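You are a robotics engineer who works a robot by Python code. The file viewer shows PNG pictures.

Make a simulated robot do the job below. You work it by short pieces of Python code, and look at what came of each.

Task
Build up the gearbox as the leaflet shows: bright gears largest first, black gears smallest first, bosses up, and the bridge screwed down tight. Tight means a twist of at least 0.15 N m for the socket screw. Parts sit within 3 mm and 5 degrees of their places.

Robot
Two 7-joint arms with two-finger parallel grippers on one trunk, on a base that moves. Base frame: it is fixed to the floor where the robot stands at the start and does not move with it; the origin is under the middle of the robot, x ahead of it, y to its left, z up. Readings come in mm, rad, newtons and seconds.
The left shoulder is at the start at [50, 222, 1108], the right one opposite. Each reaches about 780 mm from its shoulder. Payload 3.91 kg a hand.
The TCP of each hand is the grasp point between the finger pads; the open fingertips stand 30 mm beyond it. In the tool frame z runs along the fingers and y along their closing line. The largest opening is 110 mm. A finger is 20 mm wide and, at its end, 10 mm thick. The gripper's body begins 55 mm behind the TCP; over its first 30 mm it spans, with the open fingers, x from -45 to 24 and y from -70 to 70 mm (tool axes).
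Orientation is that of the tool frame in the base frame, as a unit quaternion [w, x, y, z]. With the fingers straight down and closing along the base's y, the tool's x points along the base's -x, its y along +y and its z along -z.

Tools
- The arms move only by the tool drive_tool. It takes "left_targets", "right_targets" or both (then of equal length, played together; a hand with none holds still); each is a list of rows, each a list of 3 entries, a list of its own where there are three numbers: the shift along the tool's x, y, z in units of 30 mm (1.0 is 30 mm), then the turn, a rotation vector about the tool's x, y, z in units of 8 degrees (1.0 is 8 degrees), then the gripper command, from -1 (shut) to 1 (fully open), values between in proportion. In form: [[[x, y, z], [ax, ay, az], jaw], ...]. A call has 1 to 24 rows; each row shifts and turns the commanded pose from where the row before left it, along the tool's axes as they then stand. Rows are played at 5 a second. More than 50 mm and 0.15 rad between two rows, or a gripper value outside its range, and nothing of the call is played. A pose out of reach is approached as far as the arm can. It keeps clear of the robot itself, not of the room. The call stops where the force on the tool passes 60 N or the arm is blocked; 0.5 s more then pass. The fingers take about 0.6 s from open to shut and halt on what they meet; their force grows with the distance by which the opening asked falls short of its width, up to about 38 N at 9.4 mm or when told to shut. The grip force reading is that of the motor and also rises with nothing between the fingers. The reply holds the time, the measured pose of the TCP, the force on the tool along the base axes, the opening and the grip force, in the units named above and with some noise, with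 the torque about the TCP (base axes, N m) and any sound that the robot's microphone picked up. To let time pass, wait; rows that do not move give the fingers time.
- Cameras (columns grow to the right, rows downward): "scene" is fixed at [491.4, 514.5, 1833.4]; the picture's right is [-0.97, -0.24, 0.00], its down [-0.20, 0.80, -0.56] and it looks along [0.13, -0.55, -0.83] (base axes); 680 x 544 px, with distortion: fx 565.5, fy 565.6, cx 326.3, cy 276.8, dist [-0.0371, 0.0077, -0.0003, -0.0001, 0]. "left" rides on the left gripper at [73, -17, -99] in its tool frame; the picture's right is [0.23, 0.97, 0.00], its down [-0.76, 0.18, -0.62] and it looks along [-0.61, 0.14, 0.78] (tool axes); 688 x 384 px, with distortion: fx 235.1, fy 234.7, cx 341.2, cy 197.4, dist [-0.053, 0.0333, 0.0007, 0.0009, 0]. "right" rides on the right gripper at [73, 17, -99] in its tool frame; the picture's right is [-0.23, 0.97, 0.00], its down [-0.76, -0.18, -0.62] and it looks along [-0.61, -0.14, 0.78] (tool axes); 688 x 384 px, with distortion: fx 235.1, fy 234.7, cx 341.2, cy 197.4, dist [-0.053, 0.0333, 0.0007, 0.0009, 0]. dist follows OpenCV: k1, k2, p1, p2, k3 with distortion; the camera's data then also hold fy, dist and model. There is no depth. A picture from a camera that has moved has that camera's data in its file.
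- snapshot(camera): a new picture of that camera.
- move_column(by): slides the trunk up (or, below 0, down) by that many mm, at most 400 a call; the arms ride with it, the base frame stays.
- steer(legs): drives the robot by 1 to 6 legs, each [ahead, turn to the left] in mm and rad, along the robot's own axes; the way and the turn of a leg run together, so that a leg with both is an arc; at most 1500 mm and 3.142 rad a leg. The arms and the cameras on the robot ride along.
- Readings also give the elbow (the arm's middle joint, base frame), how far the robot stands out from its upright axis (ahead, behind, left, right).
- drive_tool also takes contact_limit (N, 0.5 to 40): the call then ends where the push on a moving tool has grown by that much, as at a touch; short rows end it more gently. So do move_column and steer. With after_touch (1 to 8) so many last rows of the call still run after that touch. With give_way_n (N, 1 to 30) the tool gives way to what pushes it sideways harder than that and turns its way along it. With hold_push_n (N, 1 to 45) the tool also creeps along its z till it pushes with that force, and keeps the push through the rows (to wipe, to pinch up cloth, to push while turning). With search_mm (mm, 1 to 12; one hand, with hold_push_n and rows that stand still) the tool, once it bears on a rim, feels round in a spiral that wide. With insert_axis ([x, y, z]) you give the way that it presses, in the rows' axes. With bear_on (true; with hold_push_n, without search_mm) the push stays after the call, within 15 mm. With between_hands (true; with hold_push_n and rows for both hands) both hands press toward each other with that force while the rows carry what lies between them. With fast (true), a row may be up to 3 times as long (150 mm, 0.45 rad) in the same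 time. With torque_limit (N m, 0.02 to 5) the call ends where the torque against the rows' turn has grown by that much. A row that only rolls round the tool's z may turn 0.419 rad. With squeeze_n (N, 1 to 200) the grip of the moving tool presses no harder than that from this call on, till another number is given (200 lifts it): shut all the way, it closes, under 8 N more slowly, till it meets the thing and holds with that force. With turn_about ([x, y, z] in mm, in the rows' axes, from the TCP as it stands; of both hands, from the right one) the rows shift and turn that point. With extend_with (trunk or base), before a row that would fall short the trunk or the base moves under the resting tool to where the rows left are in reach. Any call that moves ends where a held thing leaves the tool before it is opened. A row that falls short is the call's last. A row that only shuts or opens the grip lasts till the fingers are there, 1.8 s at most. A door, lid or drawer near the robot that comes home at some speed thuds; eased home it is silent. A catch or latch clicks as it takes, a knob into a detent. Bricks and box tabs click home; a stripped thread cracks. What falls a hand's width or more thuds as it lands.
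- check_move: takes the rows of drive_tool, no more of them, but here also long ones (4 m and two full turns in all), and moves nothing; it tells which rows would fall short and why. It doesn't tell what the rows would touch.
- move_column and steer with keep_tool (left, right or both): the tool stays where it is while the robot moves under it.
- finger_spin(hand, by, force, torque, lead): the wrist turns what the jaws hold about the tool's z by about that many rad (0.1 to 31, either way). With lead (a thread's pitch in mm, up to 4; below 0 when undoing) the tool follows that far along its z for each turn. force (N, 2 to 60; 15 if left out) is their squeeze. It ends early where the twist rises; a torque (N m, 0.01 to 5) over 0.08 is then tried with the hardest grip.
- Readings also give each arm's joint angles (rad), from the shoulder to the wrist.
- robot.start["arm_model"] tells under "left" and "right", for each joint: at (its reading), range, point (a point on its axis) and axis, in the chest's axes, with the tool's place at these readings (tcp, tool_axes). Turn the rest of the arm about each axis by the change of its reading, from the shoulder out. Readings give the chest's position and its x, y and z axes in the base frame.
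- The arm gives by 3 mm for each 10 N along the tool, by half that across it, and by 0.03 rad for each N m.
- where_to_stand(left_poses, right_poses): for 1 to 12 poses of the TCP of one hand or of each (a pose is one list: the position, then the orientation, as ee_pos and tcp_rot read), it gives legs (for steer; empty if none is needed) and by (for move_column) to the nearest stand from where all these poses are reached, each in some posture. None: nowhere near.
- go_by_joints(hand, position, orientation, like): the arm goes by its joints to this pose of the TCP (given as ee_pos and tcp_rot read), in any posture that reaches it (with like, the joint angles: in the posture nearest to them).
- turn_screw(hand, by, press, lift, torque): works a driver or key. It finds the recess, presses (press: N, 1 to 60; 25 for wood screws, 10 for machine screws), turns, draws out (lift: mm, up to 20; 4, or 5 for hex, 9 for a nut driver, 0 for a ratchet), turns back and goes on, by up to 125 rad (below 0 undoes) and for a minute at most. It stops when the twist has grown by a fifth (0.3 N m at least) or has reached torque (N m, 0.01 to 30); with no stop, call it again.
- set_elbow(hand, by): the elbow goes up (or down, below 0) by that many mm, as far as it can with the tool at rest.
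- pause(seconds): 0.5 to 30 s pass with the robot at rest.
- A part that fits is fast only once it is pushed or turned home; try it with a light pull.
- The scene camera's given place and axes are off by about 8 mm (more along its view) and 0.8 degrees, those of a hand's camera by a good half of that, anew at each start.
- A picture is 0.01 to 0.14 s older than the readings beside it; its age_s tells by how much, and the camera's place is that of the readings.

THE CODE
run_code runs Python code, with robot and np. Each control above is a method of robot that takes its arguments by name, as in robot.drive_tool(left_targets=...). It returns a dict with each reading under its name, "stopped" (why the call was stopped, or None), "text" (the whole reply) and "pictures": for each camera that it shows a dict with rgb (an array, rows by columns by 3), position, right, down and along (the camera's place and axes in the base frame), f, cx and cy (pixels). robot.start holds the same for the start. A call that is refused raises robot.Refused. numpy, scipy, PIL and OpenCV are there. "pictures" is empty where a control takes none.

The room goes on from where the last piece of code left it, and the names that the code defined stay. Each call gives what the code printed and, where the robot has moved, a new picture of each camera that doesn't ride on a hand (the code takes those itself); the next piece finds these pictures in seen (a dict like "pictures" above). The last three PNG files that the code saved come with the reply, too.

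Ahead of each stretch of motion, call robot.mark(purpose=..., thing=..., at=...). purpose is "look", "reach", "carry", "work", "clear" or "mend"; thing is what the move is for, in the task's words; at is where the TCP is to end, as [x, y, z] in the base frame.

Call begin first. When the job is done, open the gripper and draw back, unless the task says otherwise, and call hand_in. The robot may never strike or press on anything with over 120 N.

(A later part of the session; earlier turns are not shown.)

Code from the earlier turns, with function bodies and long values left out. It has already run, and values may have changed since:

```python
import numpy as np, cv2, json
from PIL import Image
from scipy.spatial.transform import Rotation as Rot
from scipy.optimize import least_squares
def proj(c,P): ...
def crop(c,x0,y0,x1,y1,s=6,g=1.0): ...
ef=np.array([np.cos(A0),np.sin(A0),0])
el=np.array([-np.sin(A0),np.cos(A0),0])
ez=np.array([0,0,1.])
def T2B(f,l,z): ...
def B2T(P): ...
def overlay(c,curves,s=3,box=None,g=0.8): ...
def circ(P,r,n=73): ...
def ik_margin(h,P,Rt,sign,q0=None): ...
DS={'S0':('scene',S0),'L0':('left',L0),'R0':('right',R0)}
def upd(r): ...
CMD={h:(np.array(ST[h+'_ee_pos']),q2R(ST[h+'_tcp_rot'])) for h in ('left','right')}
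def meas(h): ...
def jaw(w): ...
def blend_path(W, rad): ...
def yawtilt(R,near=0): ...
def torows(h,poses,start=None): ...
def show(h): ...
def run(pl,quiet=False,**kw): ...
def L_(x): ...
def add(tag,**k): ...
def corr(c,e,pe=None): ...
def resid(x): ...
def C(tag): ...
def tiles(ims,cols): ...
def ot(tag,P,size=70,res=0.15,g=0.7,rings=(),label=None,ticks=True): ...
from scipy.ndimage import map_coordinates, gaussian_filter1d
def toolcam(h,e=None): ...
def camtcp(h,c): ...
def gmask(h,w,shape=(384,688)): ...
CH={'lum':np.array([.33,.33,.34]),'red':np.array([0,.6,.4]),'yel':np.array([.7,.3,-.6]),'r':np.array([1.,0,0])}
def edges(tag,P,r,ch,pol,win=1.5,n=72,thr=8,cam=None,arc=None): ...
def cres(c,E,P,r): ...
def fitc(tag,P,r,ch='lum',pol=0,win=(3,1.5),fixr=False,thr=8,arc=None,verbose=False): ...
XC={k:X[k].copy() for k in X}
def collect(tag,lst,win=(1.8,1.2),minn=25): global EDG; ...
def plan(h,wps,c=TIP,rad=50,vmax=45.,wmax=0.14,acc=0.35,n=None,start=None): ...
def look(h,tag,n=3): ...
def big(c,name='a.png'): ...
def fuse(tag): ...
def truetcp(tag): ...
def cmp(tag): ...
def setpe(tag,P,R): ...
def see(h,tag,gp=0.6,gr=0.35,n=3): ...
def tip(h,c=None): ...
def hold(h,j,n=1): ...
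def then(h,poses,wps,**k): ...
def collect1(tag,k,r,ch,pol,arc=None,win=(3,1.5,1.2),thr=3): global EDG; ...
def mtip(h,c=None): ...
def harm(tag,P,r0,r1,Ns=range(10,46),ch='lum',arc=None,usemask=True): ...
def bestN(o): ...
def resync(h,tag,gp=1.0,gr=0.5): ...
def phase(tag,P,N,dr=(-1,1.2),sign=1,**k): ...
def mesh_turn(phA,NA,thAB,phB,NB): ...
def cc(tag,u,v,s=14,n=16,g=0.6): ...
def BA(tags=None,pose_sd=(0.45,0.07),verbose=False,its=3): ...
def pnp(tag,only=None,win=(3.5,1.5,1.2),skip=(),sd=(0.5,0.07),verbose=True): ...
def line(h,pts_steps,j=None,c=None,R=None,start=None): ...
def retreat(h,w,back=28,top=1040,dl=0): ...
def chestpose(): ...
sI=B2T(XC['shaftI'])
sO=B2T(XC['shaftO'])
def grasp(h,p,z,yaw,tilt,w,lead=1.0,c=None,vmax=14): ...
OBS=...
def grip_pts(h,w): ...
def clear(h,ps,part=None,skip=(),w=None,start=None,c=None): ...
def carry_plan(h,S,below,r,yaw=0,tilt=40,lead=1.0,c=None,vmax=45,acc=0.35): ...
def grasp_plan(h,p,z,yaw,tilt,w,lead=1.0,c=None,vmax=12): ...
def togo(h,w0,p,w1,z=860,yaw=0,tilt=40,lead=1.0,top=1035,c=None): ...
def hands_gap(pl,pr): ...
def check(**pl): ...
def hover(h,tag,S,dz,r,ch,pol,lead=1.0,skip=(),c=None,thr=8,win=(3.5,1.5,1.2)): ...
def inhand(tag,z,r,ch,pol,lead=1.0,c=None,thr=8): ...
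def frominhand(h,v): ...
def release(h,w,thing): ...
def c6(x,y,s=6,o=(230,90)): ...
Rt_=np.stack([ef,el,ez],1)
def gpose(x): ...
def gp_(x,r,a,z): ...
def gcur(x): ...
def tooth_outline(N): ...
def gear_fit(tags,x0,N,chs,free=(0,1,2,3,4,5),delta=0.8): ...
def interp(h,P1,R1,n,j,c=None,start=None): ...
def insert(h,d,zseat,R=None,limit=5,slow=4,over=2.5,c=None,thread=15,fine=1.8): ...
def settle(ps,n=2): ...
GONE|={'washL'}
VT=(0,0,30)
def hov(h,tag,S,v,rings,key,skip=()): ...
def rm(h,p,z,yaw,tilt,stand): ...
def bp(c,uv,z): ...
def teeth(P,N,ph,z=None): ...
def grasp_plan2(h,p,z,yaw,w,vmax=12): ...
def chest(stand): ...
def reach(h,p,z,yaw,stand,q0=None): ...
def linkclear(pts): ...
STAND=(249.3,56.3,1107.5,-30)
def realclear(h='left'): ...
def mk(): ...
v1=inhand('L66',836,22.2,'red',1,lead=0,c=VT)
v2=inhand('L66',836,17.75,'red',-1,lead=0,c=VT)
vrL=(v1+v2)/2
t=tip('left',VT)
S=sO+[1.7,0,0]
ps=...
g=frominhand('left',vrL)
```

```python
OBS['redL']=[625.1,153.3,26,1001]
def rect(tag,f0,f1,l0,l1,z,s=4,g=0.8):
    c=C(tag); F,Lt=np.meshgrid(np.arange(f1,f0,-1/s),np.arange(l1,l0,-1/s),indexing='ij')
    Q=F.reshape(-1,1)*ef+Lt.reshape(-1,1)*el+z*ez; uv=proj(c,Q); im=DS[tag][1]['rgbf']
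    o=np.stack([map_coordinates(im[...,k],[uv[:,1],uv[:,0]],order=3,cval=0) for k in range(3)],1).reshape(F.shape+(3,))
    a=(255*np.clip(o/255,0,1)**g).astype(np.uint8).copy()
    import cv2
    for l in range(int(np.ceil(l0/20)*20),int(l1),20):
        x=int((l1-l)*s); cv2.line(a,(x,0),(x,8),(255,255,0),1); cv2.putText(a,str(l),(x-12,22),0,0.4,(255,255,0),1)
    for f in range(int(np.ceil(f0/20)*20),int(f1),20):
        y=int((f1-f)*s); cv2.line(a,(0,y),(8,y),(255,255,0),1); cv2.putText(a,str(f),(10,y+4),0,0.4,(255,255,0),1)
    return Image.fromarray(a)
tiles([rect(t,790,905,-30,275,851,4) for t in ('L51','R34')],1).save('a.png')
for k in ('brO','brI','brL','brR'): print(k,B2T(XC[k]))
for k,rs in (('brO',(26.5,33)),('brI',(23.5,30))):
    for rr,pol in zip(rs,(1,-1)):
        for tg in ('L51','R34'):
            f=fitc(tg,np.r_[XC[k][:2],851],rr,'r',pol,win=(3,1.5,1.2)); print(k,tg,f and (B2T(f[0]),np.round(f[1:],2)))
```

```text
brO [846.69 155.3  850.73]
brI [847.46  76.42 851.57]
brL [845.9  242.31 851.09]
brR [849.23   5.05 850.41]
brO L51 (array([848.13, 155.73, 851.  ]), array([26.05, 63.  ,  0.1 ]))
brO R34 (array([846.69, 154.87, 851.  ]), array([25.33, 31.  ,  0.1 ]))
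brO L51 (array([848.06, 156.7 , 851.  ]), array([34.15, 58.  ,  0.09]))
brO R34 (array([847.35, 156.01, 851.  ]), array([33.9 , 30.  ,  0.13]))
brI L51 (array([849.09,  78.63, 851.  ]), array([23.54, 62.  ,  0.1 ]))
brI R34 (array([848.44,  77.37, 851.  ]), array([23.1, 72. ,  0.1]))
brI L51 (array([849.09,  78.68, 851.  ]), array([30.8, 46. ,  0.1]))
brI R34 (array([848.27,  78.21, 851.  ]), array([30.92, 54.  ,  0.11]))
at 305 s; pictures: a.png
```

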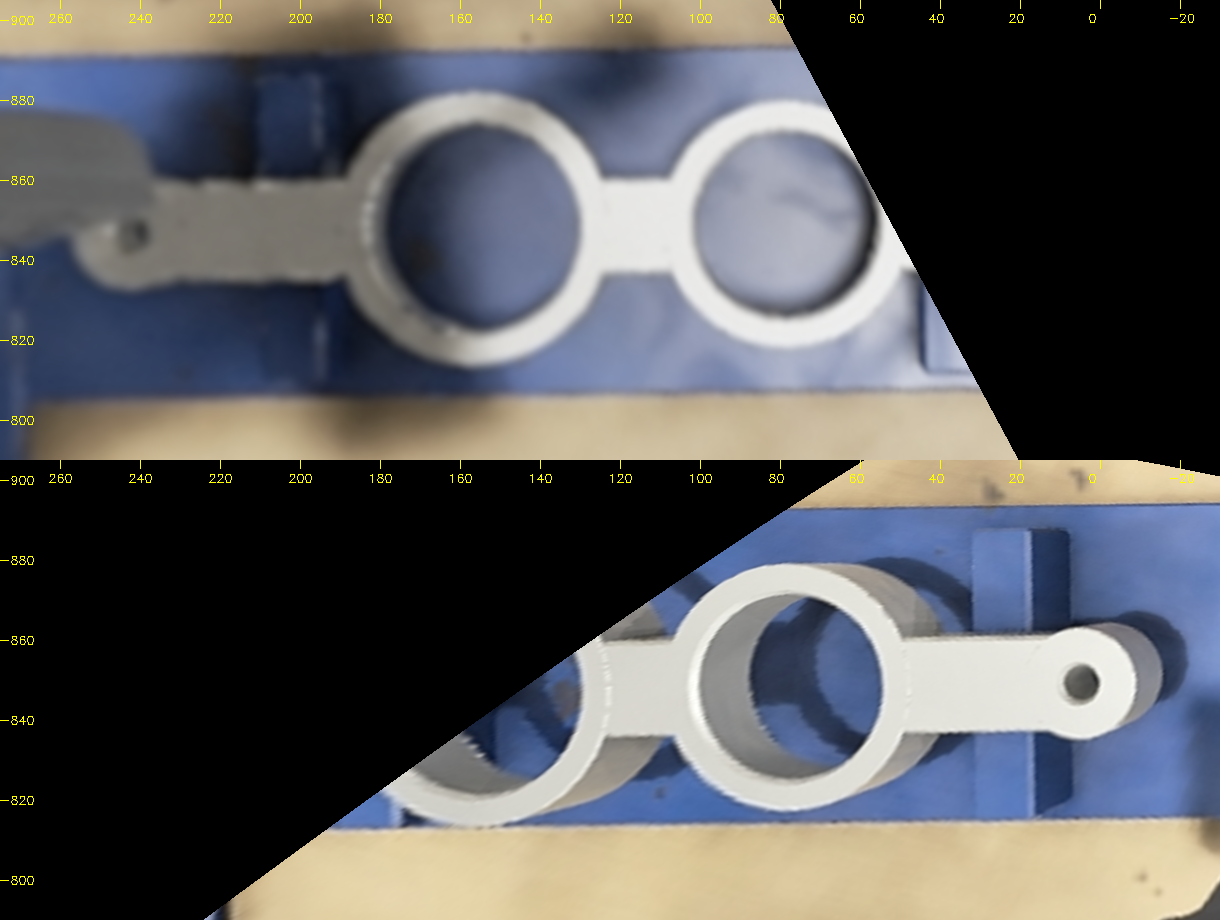

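```python
pN=np.array([847.7,115.5]); yB=-89.2
def mk():
    t=tip('left',VT)
    return plan('left',[[t[0],t[1],1036,0,0,jaw(62)],[760,132,1025,-55,0,jaw(52)],[pN[0],pN[1],945,yB,0,jaw(52)],[pN[0],pN[1],880,yB,0,jaw(52)]],VT,rad=[20,50,35],vmax=42)
ps=mk(); clear('left',ps,c=VT)
q,e,m,pts=reach('left',pN,836,yB,STAND); print(q,e,m,np.round(pts[3]),linkclear(pts))
if check(left=ps+plan('left',[[pN[0],pN[1],835,yB,0,jaw(52)]],VT,start=ps[-1][:2])):
    release('left',62,'large red bearing')
    robot.mark(purpose='reach',thing='bridge',at=L_(T2B(pN[0],pN[1],866)))
    r=run({'left':mk()}); realclear()
    see('left','L69'); pnp('L69'); big(DS['L69'][1],'a.png')
    for k,rs in (('brO',(26,34)),('brI',(23.4,31))):
        for rr,pol in zip(rs,(1,-1)):
            f=fitc('L69',np.r_[XC[k][:2],851],rr,'r',pol,win=(3,1.5,1.2)); print(k,f and (B2T(f[0]),np.round(f[1:],2)))
```

```text
left 16 rows; clearance [('W4', 2.7, 0), ('B4', 3.0, 0), ('redL', 5.8, 0), ('redS', 15.5, 0)]
[ 1.57  1.   -1.74  1.48 -1.56  1.4  -0.56] 0.0036570043785641355 0.6043236353114969 [ 677.  343. 1104.] 130.04562912891808
every row is in reach
left t 309.4 tcpT [848.76 115.56 909.2 ] yt [-89.28  -0.07] err [ 1.06  0.06 -0.8 ] [ 0.07  0.09 -0.08] F [ 0.36  0.77 -0.8 ] w 52.0 g 0.0 q [ 1.55  1.02 -1.56  1.49 -1.58  1.57 -0.56]
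elbow [ 676.  346. 1103.] [ 676.  348. 1104.] wrist [ 849.  115. 1101.] link axis to posts 130
L69 cam-cmd [ 2.76  1.76 -0.37] [ 0.17  0.06 -0.14] read-cmd [ 1.06  0.06 -0.8 ]
pnp [ 0.38  0.11 -0.17] [ 0.04  0.01 -0.04] 
brO (array([848.18, 155.67, 851.  ]), array([25.81, 66.  ,  0.1 ]))
brO (array([848.13, 156.22, 851.  ]), array([34.06, 31.  ,  0.1 ]))
brI (array([849.01,  78.11, 851.  ]), array([23.36, 72.  ,  0.19]))
brI (array([849.08,  78.88, 851.  ]), array([30.82, 58.  ,  0.11]))
at 309 s; pictures: scene, a.png
```

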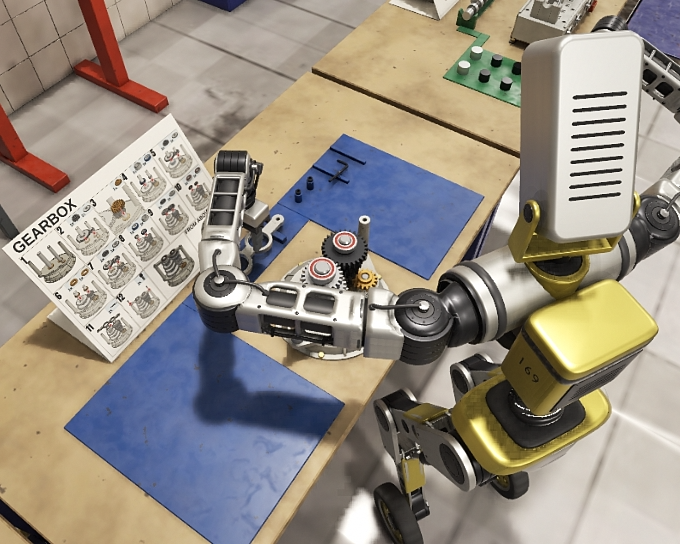

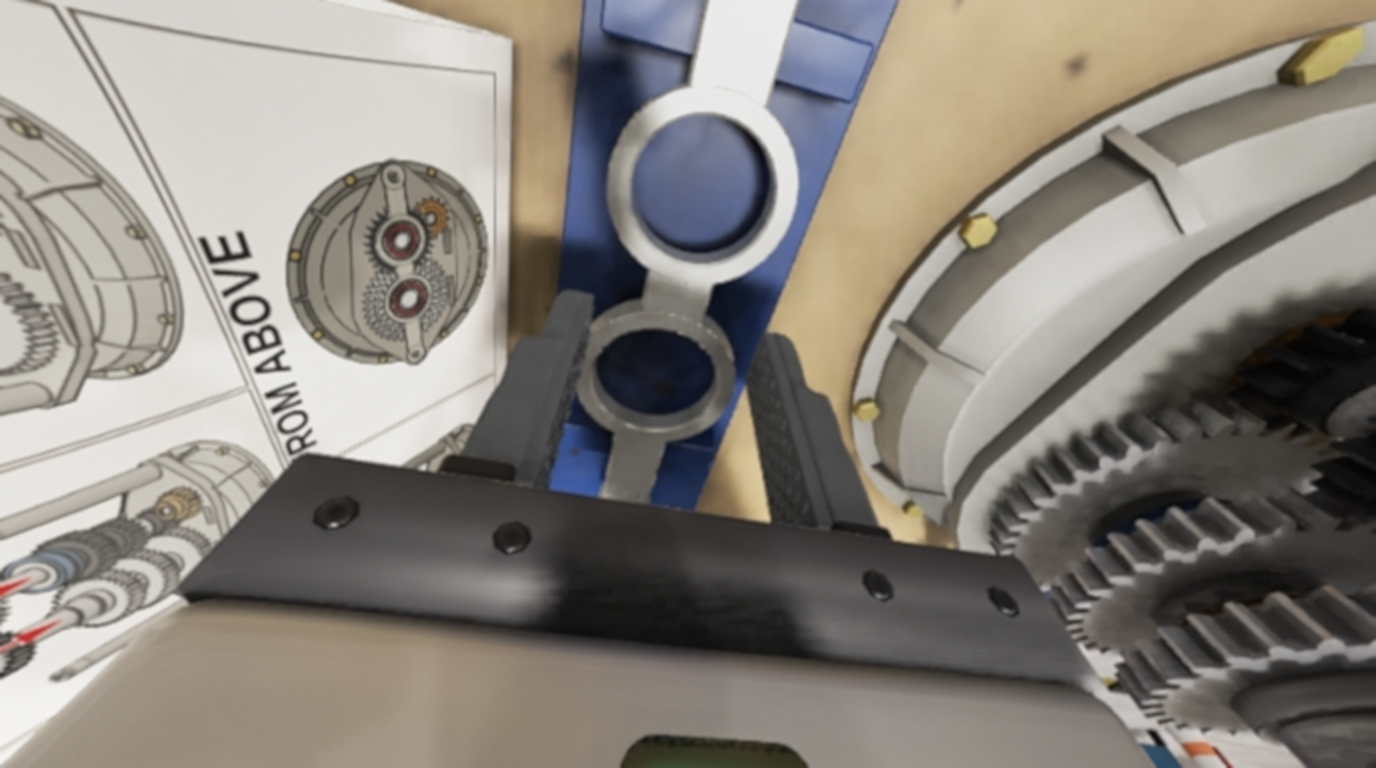

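```python
print(tip('left',VT))
ps=plan('left',[[848.6,115.6,835.5,-89.3,0,jaw(52)]],VT,vmax=12)
r=run({'left':settle(ps,1)})
see('left','L70')
print(tip('left',VT))
for k,rs in (('brO',(34,)),('brI',(31,))):
    for rr in rs:
        f=fitc('L70',T2B(*( (848.15,156.0,851) if k=='brO' else (849.05,78.5,851))),rr,'r',-1,win=(2,1.5,1.2)); print(k,f and (B2T(f[0]),np.round(f[1:],2)))
crop(DS['L70'][1],200,20,480,260,5,.8).save('a.png')
```

```text
[849.2  116.27 879.53]
left t 310.8 tcpT [847.7  116.14 867.4 ] yt [-89.22  -0.25] err [-0.9   0.54  1.9 ] [ 0.25 -0.04  0.08] F [-0.23 -0.83 -0.2 ] w 52.0 g 0.0 q [ 1.47  1.01 -1.58  1.48 -1.62  1.47 -0.56]
L70 cam-cmd [-0.52  1.17 -0.01] [ 0.25 -0.09  0.02] read-cmd [-0.9   0.54  1.9 ]
[848.19 116.16 836.07]
brO (array([848. , 157.5, 851. ]), array([34.42, 12.  ,  0.17]))
brI (array([848.56,  79.36, 851.  ]), array([31.04, 46.  ,  0.11]))
at 311 s; pictures: scene, a.png
```

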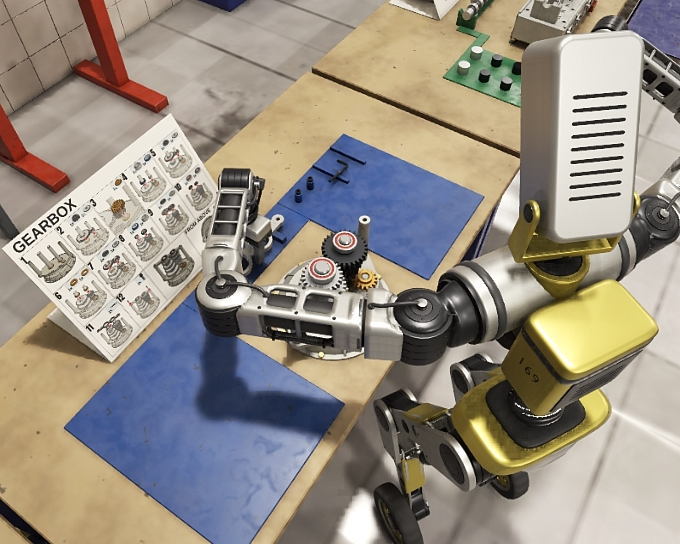

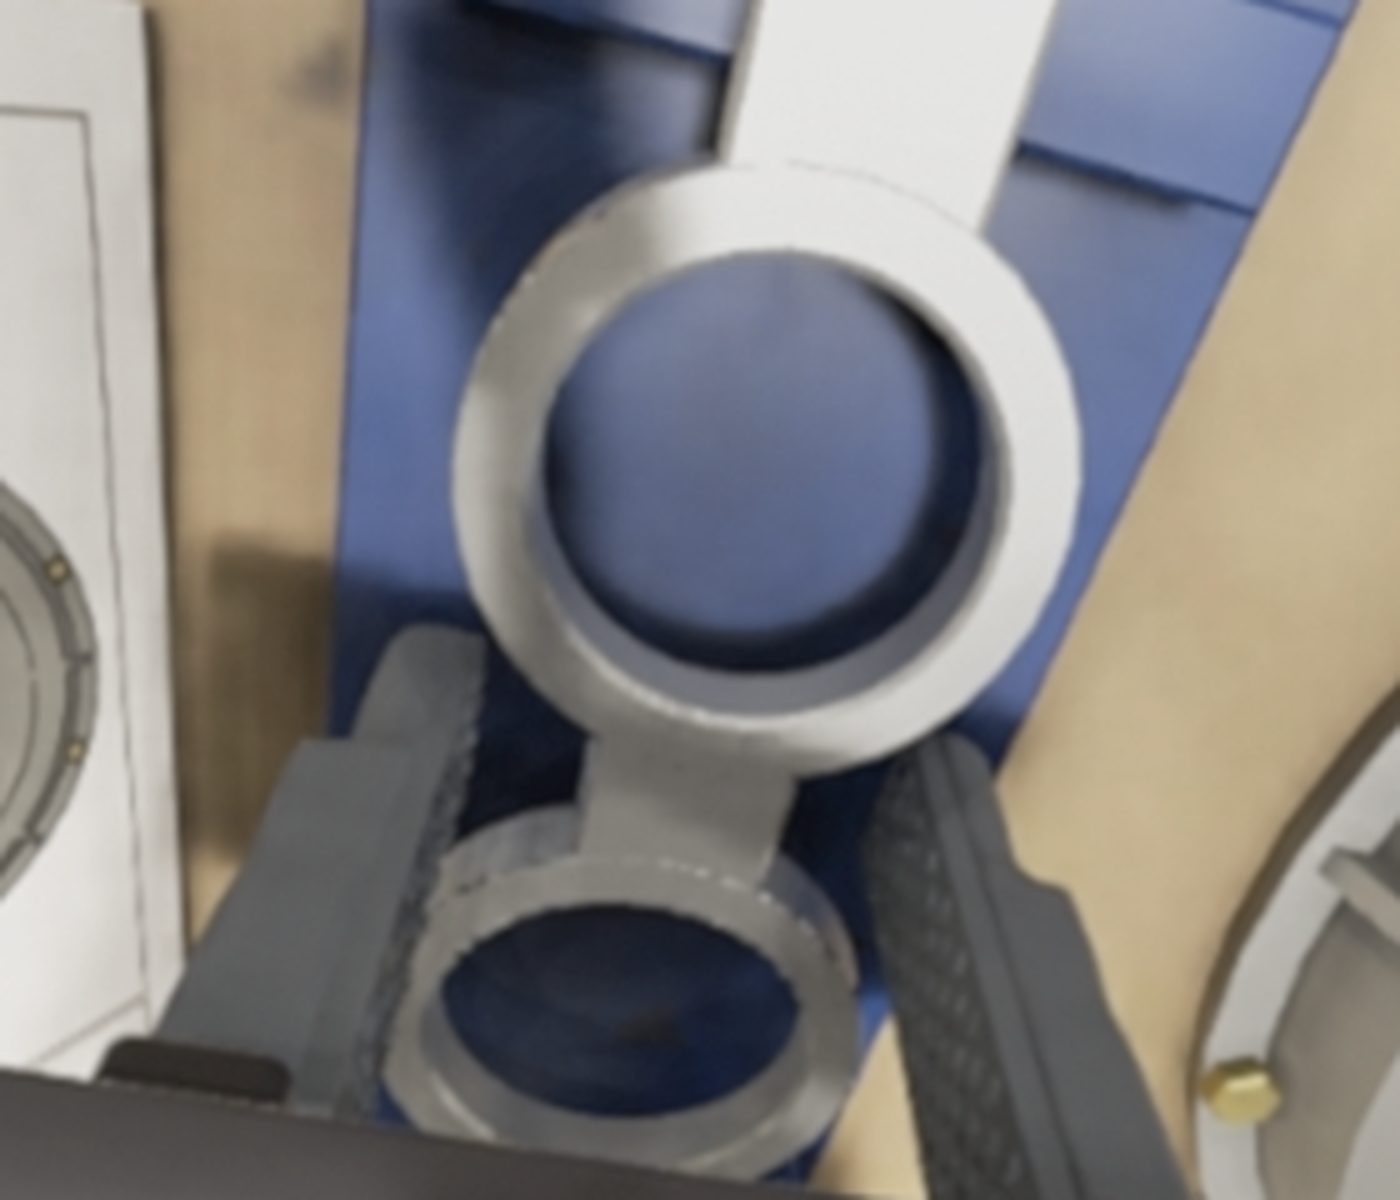

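```python
r=run({'left':hold('left',-1.,2)}); print(r['left_torque'])
see('left','L71')
def bpose(x): return T2B(*x[:3]),Rt_@Rot.from_rotvec(np.radians([x[3],x[4],0])).as_matrix()@Rot.from_rotvec([0,0,np.radians(x[5])]).as_matrix()
# bridge frame: origin at the small ring's centre (top face), y toward the big ring
def bmodel(rI=31,rO=34,hw=12,ri=23.6,ro=26.6):
    P=[];N=[];K=[]
    def arc(cy,r,a0,a1,sg,k,st=3):
        for a in np.radians(np.arange(a0,a1,st)): P.append([r*np.cos(a),cy+r*np.sin(a),0]); N.append([sg*np.cos(a),sg*np.sin(a),0]); K.append(k)
    arc(0,rI,-20,62,1,0); arc(0,rI,118,185,1,0)
    arc(0,ri,190,350,-1,1,4)
    arc(78,ro,200,340,-1,2,4)
    arc(78,rO,10,60,1,3); arc(78,rO,120,170,1,3)
    for y in np.arange(-62,-32,1.5): P.append([-hw,y,0]); N.append([-1,0,0]); K.append(4)
    return np.array(P,float),np.array(N,float),np.array(K)
def bedges(tag,x,win=2.0,ch='r',thr=10,**kw):
    h,c0=DS[tag]; c0.setdefault('mask',gmask(h,c0.get('w',110))); c=C(tag); Q,Nn,K=bmodel(**kw); P,R=bpose(x); img=c0['rgbf']@CH[ch]
    s=np.linspace(-win,win,41); out=[]
    for q,n,k in zip(Q,Nn,K):
        uv=proj(c,P+(q+s[:,None]*n)@R.T)
        if uv.min()<2 or uv[:,1].max()>381 or map_coordinates(c0['mask'],[uv[:,1],uv[:,0]],order=0,cval=1).any(): continue
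        I=map_coordinates(img,[uv[:,1],uv[:,0]],order=3); gI=-np.gradient(gaussian_filter1d(I,1.5)); i=gI.argmax()
        if 2<i<38 and gI[i]*10>thr: 
            dd=0.5*(gI[i-1]-gI[i+1])/(gI[i-1]-2*gI[i]+gI[i+1]); out.append((q,n,k,uv[i]+dd*(uv[i+1]-uv[i-1])/2))
    return out
def bres(tag,x,E,dr=(0,0,0,0,0)):
    c=C(tag); P,R=bpose(x); q=np.array([e[0] for e in E]); n=np.array([e[1] for e in E]); k=np.array([e[2] for e in E]); uv=np.array([e[3] for e in E])
    q=q+n*np.array(dr)[k][:,None]; t=np.cross([0,0,1.],n); a=proj(c,P+q@R.T); b=proj(c,P+(q+0.2*t)@R.T); tt=b-a; tt/=np.linalg.norm(tt,axis=1)[:,None]
    return (uv-a)[:,0]*tt[:,1]-(uv-a)[:,1]*tt[:,0]
def bfit(tag,x0,free=(0,1,5),rad=True):
    x=np.array(x0,float); dr=np.zeros(5)
    for win in (2.2,1.5):
        E=bedges(tag,x,win)
        def f(y):
            xx=x.copy(); xx[list(free)]=y[:len(free)]; d_=np.array([y[-2],y[-1],y[-1],y[-2],y[-2]]) if rad else np.zeros(5)
            return np.r_[bres(tag,xx,E,d_),y[-2:]*0.5]
        s=least_squares(f,np.r_[x[list(free)],0,0],loss='cauchy',f_scale=0.25); x[list(free)]=s.x[:len(free)]
    print(tag,np.round(x,2),'dr',np.round(s.x[-2:],2),'n',np.bincount([e[2] for e in E],minlength=5),'res',round(np.median(np.abs(s.fun)),2)); return x
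for tg in ('L51','L69','L70','L71'):
    xb=bfit(tg,[848.8,78.8,851,0,0,0.7])
print(tip('left',VT),yawtilt(CMD['left'][1]))
def bdraw(tag,x,col=(255,0,0)):
    P,R=bpose(x); a=np.linspace(0,2*np.pi,90); o=[]
    for cy,rr in ((0,31),(0,23.6),(78,34),(78,26.6),(-72.9,4.2),(164,4.2)): o.append((P+np.c_[rr*np.cos(a),cy+rr*np.sin(a),0*a]@R.T,col))
    return o
overlay(C('L71'),bdraw('L71',xb),5,(200,20,480,260),.8).save('a.png')
```

```text
left t 316.2 tcpT [847.7  116.14 867.4 ] yt [-89.22  -0.09] err [-0.47  0.02  1.33] [ 0.01 -0.04  0.06] F [ 0.31 -0.85 -0.1 ] w 26.8 g 38.1 q [ 1.47  1.01 -1.58  1.48 -1.62  1.47 -0.56]
[0.01, 0.01, -0.01]
L71 cam-cmd [-0.08  0.62 -0.61] [ 0.13 -0.08  0.  ] read-cmd [-0.47  0.02  1.33]
L51 [849.1   78.72 851.     0.     0.     0.72] dr [-0.15 -0.09] n [49 25 35 34  0] res 0.15
L69 [849.1   78.88 851.     0.     0.     0.77] dr [-0.26 -0.37] n [51 40 35 25 13] res 0.17
L70 [848.58  79.43 851.     0.     0.     0.83] dr [-0.03 -0.01] n [41 40 32  8 12] res 0.22
L71 [848.33  79.49 851.     0.     0.     1.69] dr [0.06 0.14] n [35 40 12  0 12] res 0.23
[848.03 116.36 836.28] (np.float64(-89.2662949894198), np.float64(-0.10740452608513724))
at 319 s; pictures: scene, a.png
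```

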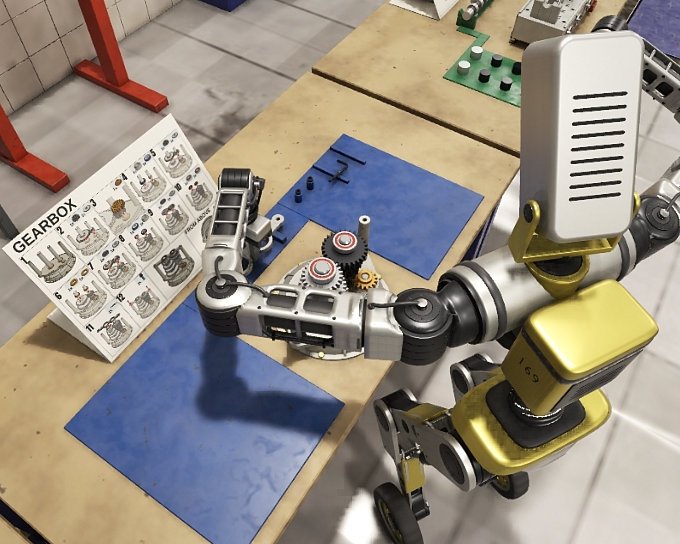

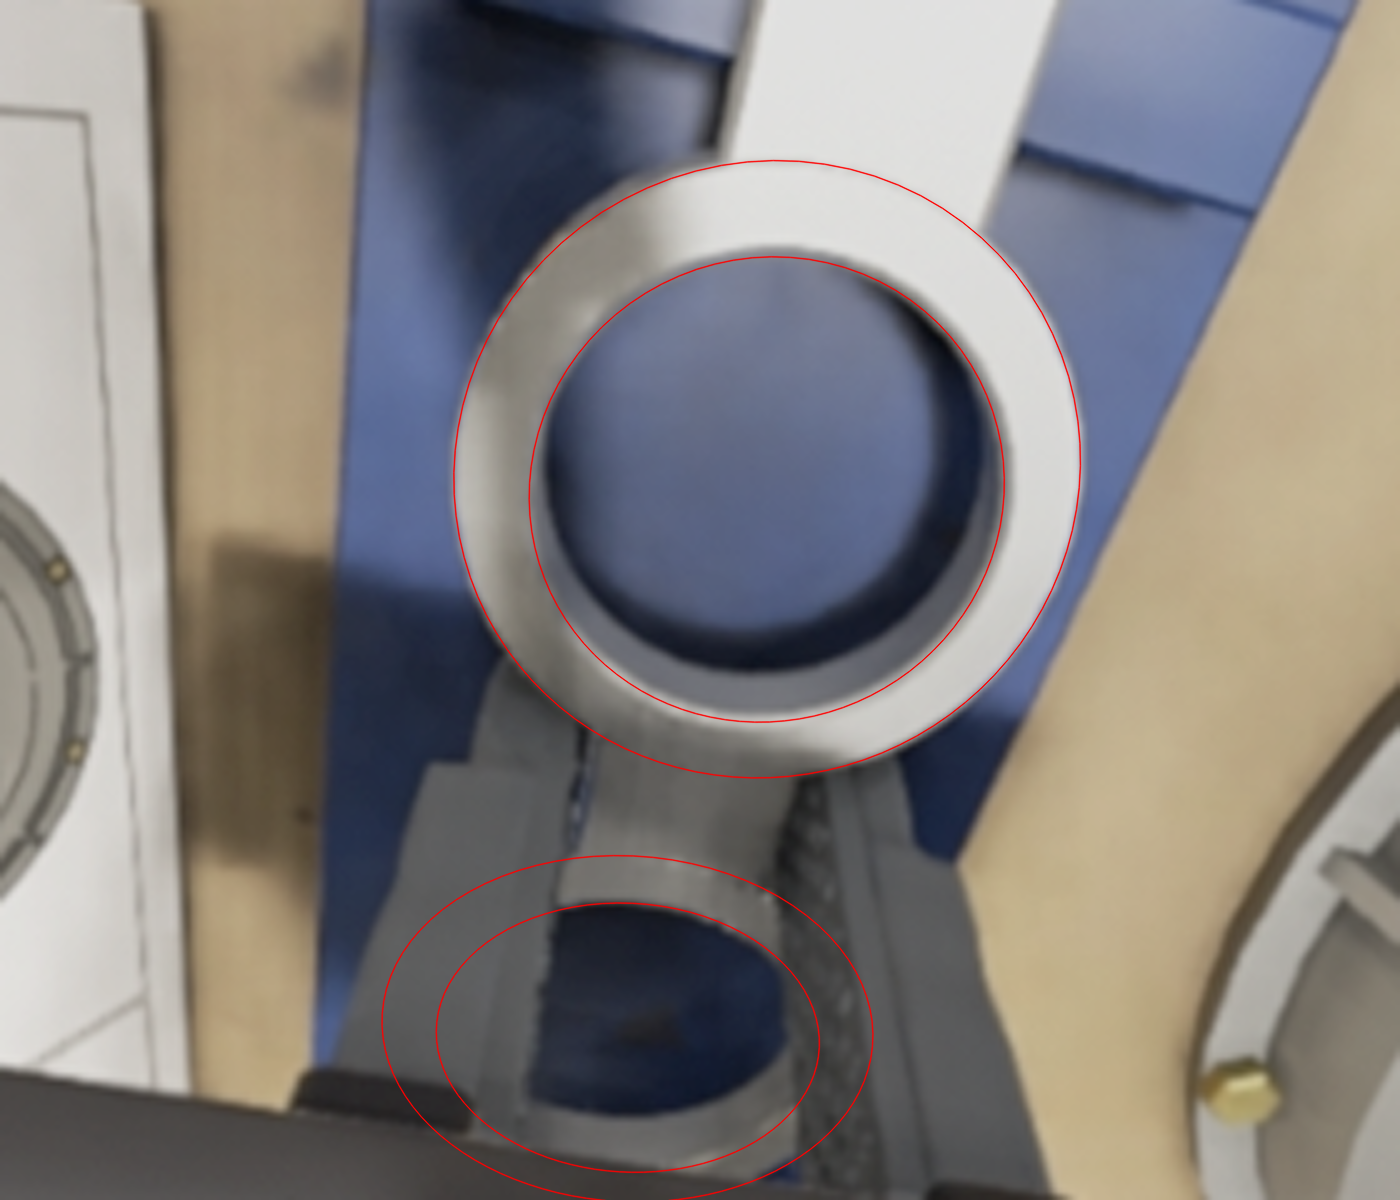

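```python
Pb,Rb_=bpose([848.55,79.15,851,0,0,0.8]); Ph,Rh=truetcp('L70')
vBr=Rh.T@(Pb-Ph); RBr=Rh.T@Rb_; print(vBr)
def hand_for(x):
    P,R=bpose(x); Rh=R@RBr.T; return P-Rh@vBr,Rh
def bridge_now(PR=None):
    P,R=PR or CMD['left']; Rb=R@RBr; rv=Rt_.T@Rb; yaw=np.degrees(np.arctan2(-rv[0,1],rv[1,1])); n=rv[:,2]
    return np.r_[B2T(P+R@vBr),np.degrees(-n[1]),np.degrees(n[0]),yaw]
print(bridge_now())
for k in ('brL','brR'): GONE.add(k) if isinstance(GONE,set) else GONE.append(k)
Pt,Rt1=hand_for([sI[0],sI[1],1019,0,0,0.74]); tt=B2T(Pt+Rt1@np.array(VT,float)); yt=yawtilt(Rt1,-89); print(tt,yt)
t=tip('left',VT)
ps=plan('left',[[t[0],t[1],890,yt[0],0,-1],[790,114.5,1026,yt[0],0,-1],[tt[0],tt[1],1027,yt[0],0,-1],[tt[0],tt[1],tt[2],yt[0],0,-1]],VT,rad=[25,55,16],vmax=24,acc=0.25)
ps=settle(ps,2); print(len(ps),[tuple(np.round(bridge_now(p[:2])[[0,2]]-[0,12])) for p in ps])
if len(ps)<=24 and check(left=ps):
    robot.mark(purpose='carry',thing='bridge',at=L_(T2B(tt[0],tt[1],1018.3)))
    r=run({'left':ps}); print(r['left_torque'])
    see('left','L72',gp=0.8); print(bridge_now())
    big(DS['L72'][1],'b.png')
    overlay(C('L72'),bdraw('L72',bridge_now())+[(circ(T2B(sI[0],sI[1],1007.2),8.6),(0,255,0)),(circ(T2B(sO[0],sO[1],1007.2),11.6),(0,255,0)),(circ(T2B(sI[0],sI[1],1001.2),19.2),(0,255,0))],5,(200,20,480,260),.8).save('a.png')
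```

```text
[36.99  0.1  15.01]
[848.4   79.35 851.2    0.02  -0.02   0.81]
[ 625.76  112.24 1004.07] (np.float64(-89.3393522584173), np.float64(-0.08748784781139085))
21 [(np.float64(848.0), np.float64(843.0)), (np.float64(848.0), np.float64(854.0)), (np.float64(848.0), np.float64(873.0)), (np.float64(845.0), np.float64(896.0)), (np.float64(838.0), np.float64(918.0)), (np.float64(828.0), np.float64(940.0)), (np.float64(819.0), np.float64(961.0)), (np.float64(810.0), np.float64(982.0)), (np.float64(798.0), np.float64(1002.0)), (np.float64(781.0), np.float64(1017.0)), (np.float64(759.0), np.float64(1026.0)), (np.float64(736.0), np.float64(1029.0)), (np.float64(713.0), np.float64(1029.0)), (np.float64(690.0), np.float64(1030.0)), (np.float64(666.0), np.float64(1030.0)), (np.float64(643.0), np.float64(1030.0)), (np.float64(627.0), np.float64(1022.0)), (np.float64(626.0), np.float64(1011.0)), (np.float64(626.0), np.float64(1007.0)), (np.float64(626.0), np.float64(1007.0)), (np.float64(626.0), np.float64(1007.0))]
every row is in reach
left t 325.5 tcpT [ 625.4   110.57 1033.9 ] yt [-89.22  -0.09] err [-0.36 -1.67 -0.17] [ 0.09 -0.07  0.12] F [-0.25 -0.2  -1.5 ] w 26.8 g 37.9 q [ 1.85  1.16 -1.39  2.31 -1.19  1.81  0.17]
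[0.0, 0.02, -0.02]
L72 cam-cmd [-0.23 -3.07 -1.16] [ 0.1  -0.07  0.07] read-cmd [-0.36 -1.67 -0.17]
[ 625.88   73.37 1018.5    -0.05   -0.      0.78]
at 328 s; pictures: scene, b.png, a.png
```

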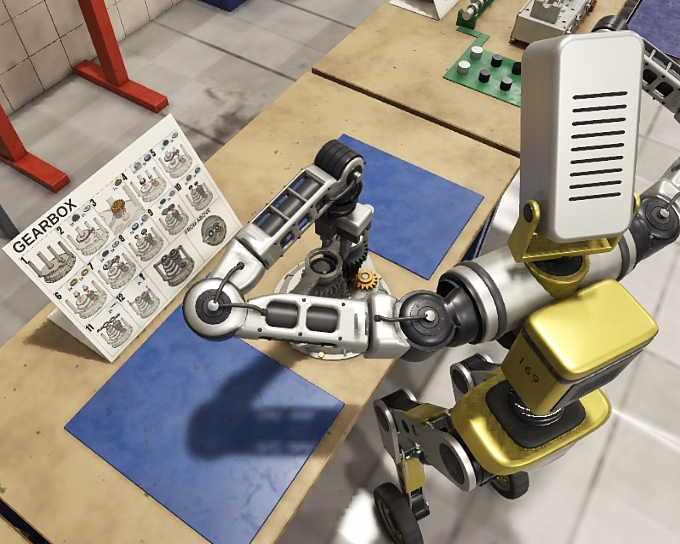

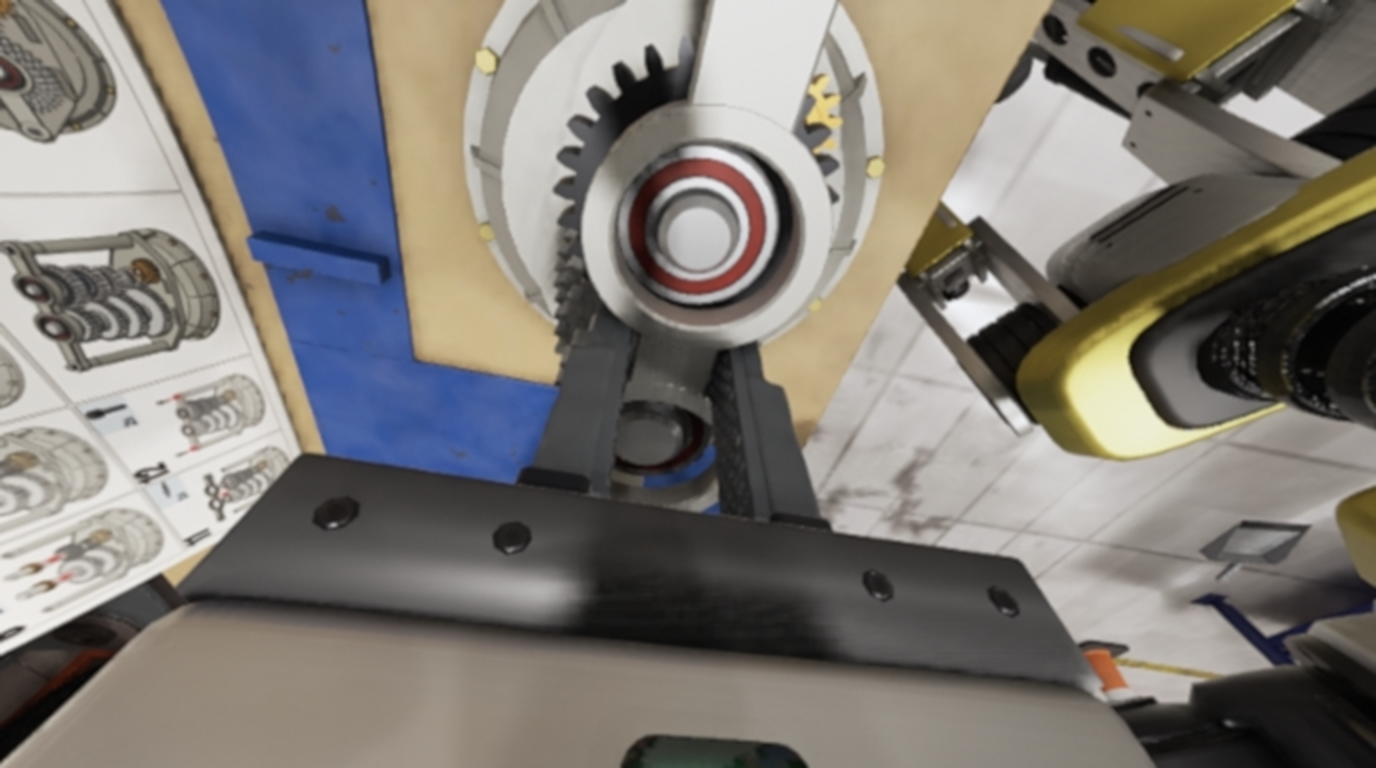

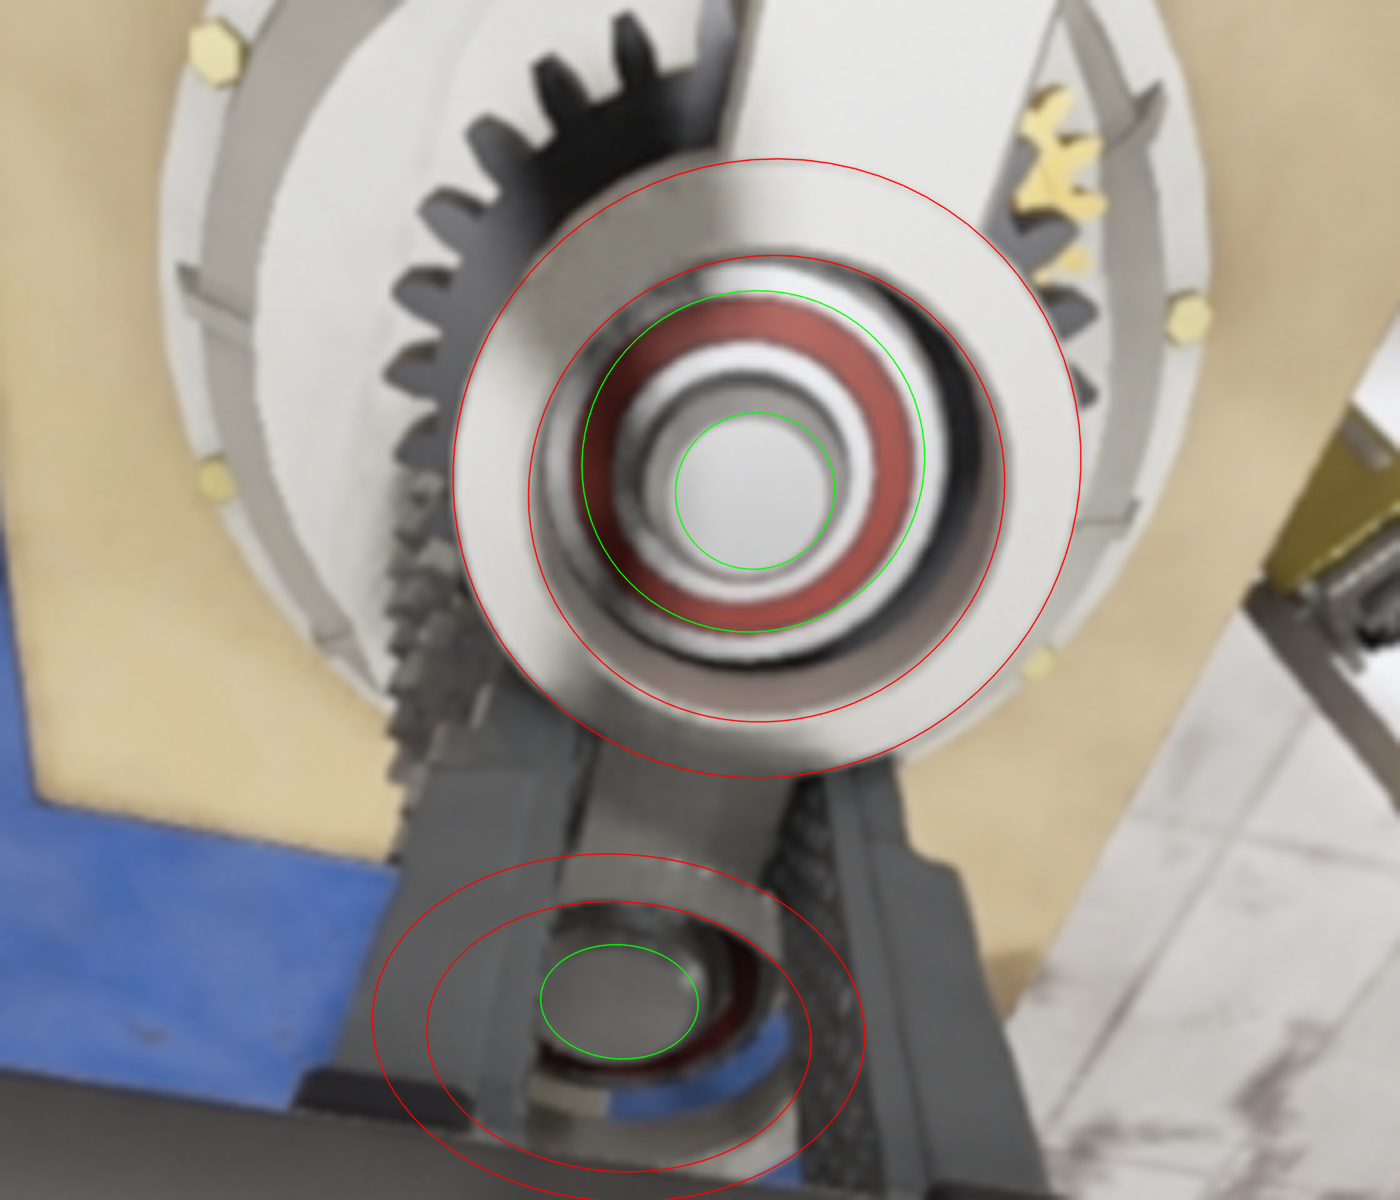

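```python
xb=bridge_now(); print('bridge',xb)
f=fitc('L72',T2B(sI[0],sI[1],1007.2),8.6,'lum',-1,win=(2,1.2)); print('shaftI',B2T(f[0]),np.round(f[1:],2))
for z in (1000.7,1001.3):
    for rr,pol in ((19.2,1),(14.85,-1)):
        f=fitc('L72',T2B(sI[0]+0.7,sI[1],z),rr,'red',pol,win=(2,1.2)); print('seal',B2T(f[0]),np.round(f[1:],2))
f=fitc('L72',T2B(sI[0]+0.7,sI[1],1000.7),23,'lum',-1,win=(1.5,1.2),arc=(-130,110)); print('outer',f and (B2T(f[0]),np.round(f[1:],2)))
f=fitc('L72',T2B(sO[0],sO[1],1007.2),11.6,'lum',0,win=(2,1.2),thr=3); print('shaftO',f and (B2T(f[0]),np.round(f[1:],2)))
# bottom edge of the small ring's bore, from the grasp picture
for tg in ('L69','L70'):
    for z,arc in ((839,(-10,200)),):
        f=fitc(tg,T2B(848.7,79,z),23.6,'r',1,win=(2,1.2),arc=arc); print(tg,'bore bottom',f and (B2T(f[0]),np.round(f[1:],2)))
    f=fitc(tg,T2B(848.7,79,850.2),23.6,'r',1,win=(1.5,1.2),arc=(200,350)); print(tg,'bore top',f and (B2T(f[0]),np.round(f[1:],2)))
look('right','R48'); big(DS['R48'][1],'a.png')
```

```text
bridge [ 625.88   73.37 1018.5    -0.05   -0.      0.78]
shaftI [ 626.77   76.05 1007.2 ] [ 8.59 72.    0.07]
seal [ 627.     76.15 1000.7 ] [19.45 72.    0.08]
seal [ 627.03   76.18 1000.7 ] [14.67 72.    0.09]
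seal [ 627.06   75.96 1001.3 ] [19.37 72.    0.08]
seal [ 627.1    75.99 1001.3 ] [14.6 72.   0.1]
outer (array([ 626.39,   75.75, 1000.7 ]), array([22.76, 42.  ,  0.16]))
shaftO (array([ 625.95,  154.57, 1007.2 ]), array([11.71, 51.  ,  0.11]))
L69 bore bottom (array([849.1 ,  78.84, 839.  ]), array([23.51, 64.  ,  0.09]))
L69 bore top (array([848.87,  78.42, 850.2 ]), array([23.59, 71.  ,  0.2 ]))
L70 bore bottom (array([848.41,  79.61, 839.  ]), array([23.61, 72.  ,  0.09]))
L70 bore top (array([848.38,  79.7 , 850.2 ]), array([24.53, 61.  ,  0.11]))
R48 cam-cmd [-0.63 -1.02 -0.53] [ 0.02  0.35 -0.05] read-cmd [ 0.13 -0.44  0.3 ]
at 332 s; pictures: a.png
```

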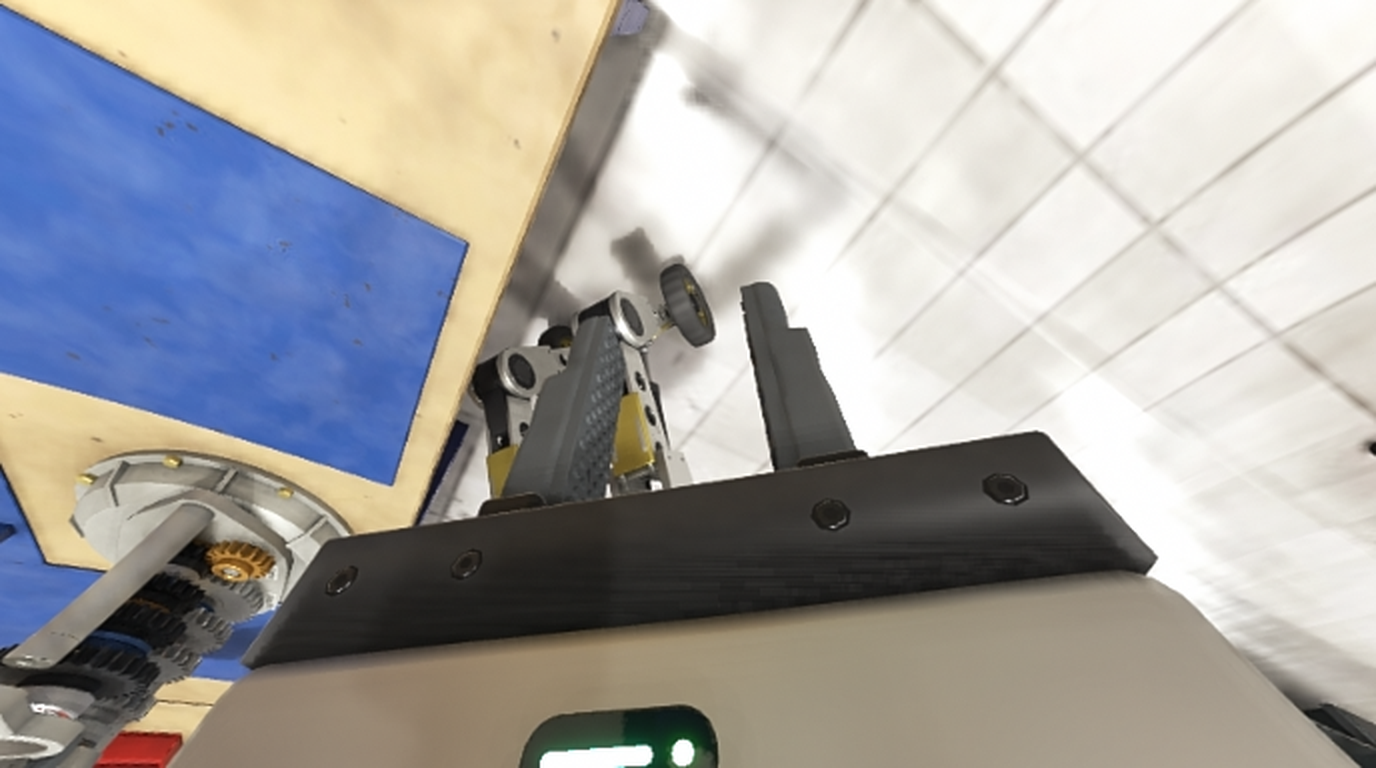

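```python
Pb,Rb_=bpose([848.43,79.55,851,0,0,0.78]); Ph,Rh=truetcp('L70'); vBr=Rh.T@(Pb-Ph); RBr=Rh.T@Rb_
t=tip('left',VT); x,y=t[0]+1.0,t[1]+2.0
r=run({'left':line('left',[([x,y,t[2]-1.2],9),([x,y,t[2]-2.5],9)],c=VT)},contact_limit=5)
see('left','L73',gp=0.8)
def brel(tag):
    xb=bridge_now(truetcp(tag)); f=fitc(tag,T2B(sI[0]+.5,sI[1]+.5,1007.2),8.6,'lum',-1,win=(2.5,1.2)); a=B2T(f[0])
    f=fitc(tag,T2B(a[0],a[1],1001),14.7,'red',-1,win=(2,1.2)); b=B2T(f[0])
    f=fitc(tag,T2B(a[0]-1,a[1]+78.1,1007.2),11.6,'lum',0,win=(2,1.2),thr=3); o=B2T(f[0]) if f else None
    bo=xb[:2]+78.07*np.array([-np.sin(np.radians(xb[5])),np.cos(np.radians(xb[5]))])
    print('bridge',xb,'to shaftI',(a-xb[:3])[:2],'to bearing',(b-xb[:3])[:2],'big ring to shaftO',None if o is None else o[:2]-bo)
    overlay(C(tag),bdraw(tag,xb),5,(200,20,480,260),.8).save('a.png'); return (a-xb[:3])[:2]
d=brel('L73')
```

```text
left t 334.3 tcpT [ 627.27  112.74 1031.1 ] yt [-89.28  -0.07] err [0.75 0.4  0.07] [0.03 0.12 0.02] F [-0.56 -0.52 -1.3 ] w 26.7 g 37.4 q [ 1.84  1.18 -1.39  2.31 -1.2   1.81  0.16]
L73 cam-cmd [ 0.15  1.17 -0.07] [ 0.2  -0.09  0.02] read-cmd [0.75 0.4  0.07]
bridge [ 627.12   76.4  1015.98   -0.02    0.01    0.76] to shaftI [-0.47 -0.2 ] to bearing [-0.21 -0.15] big ring to shaftO [-0.26  0.65]
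at 337 s; pictures: scene, a.png
```

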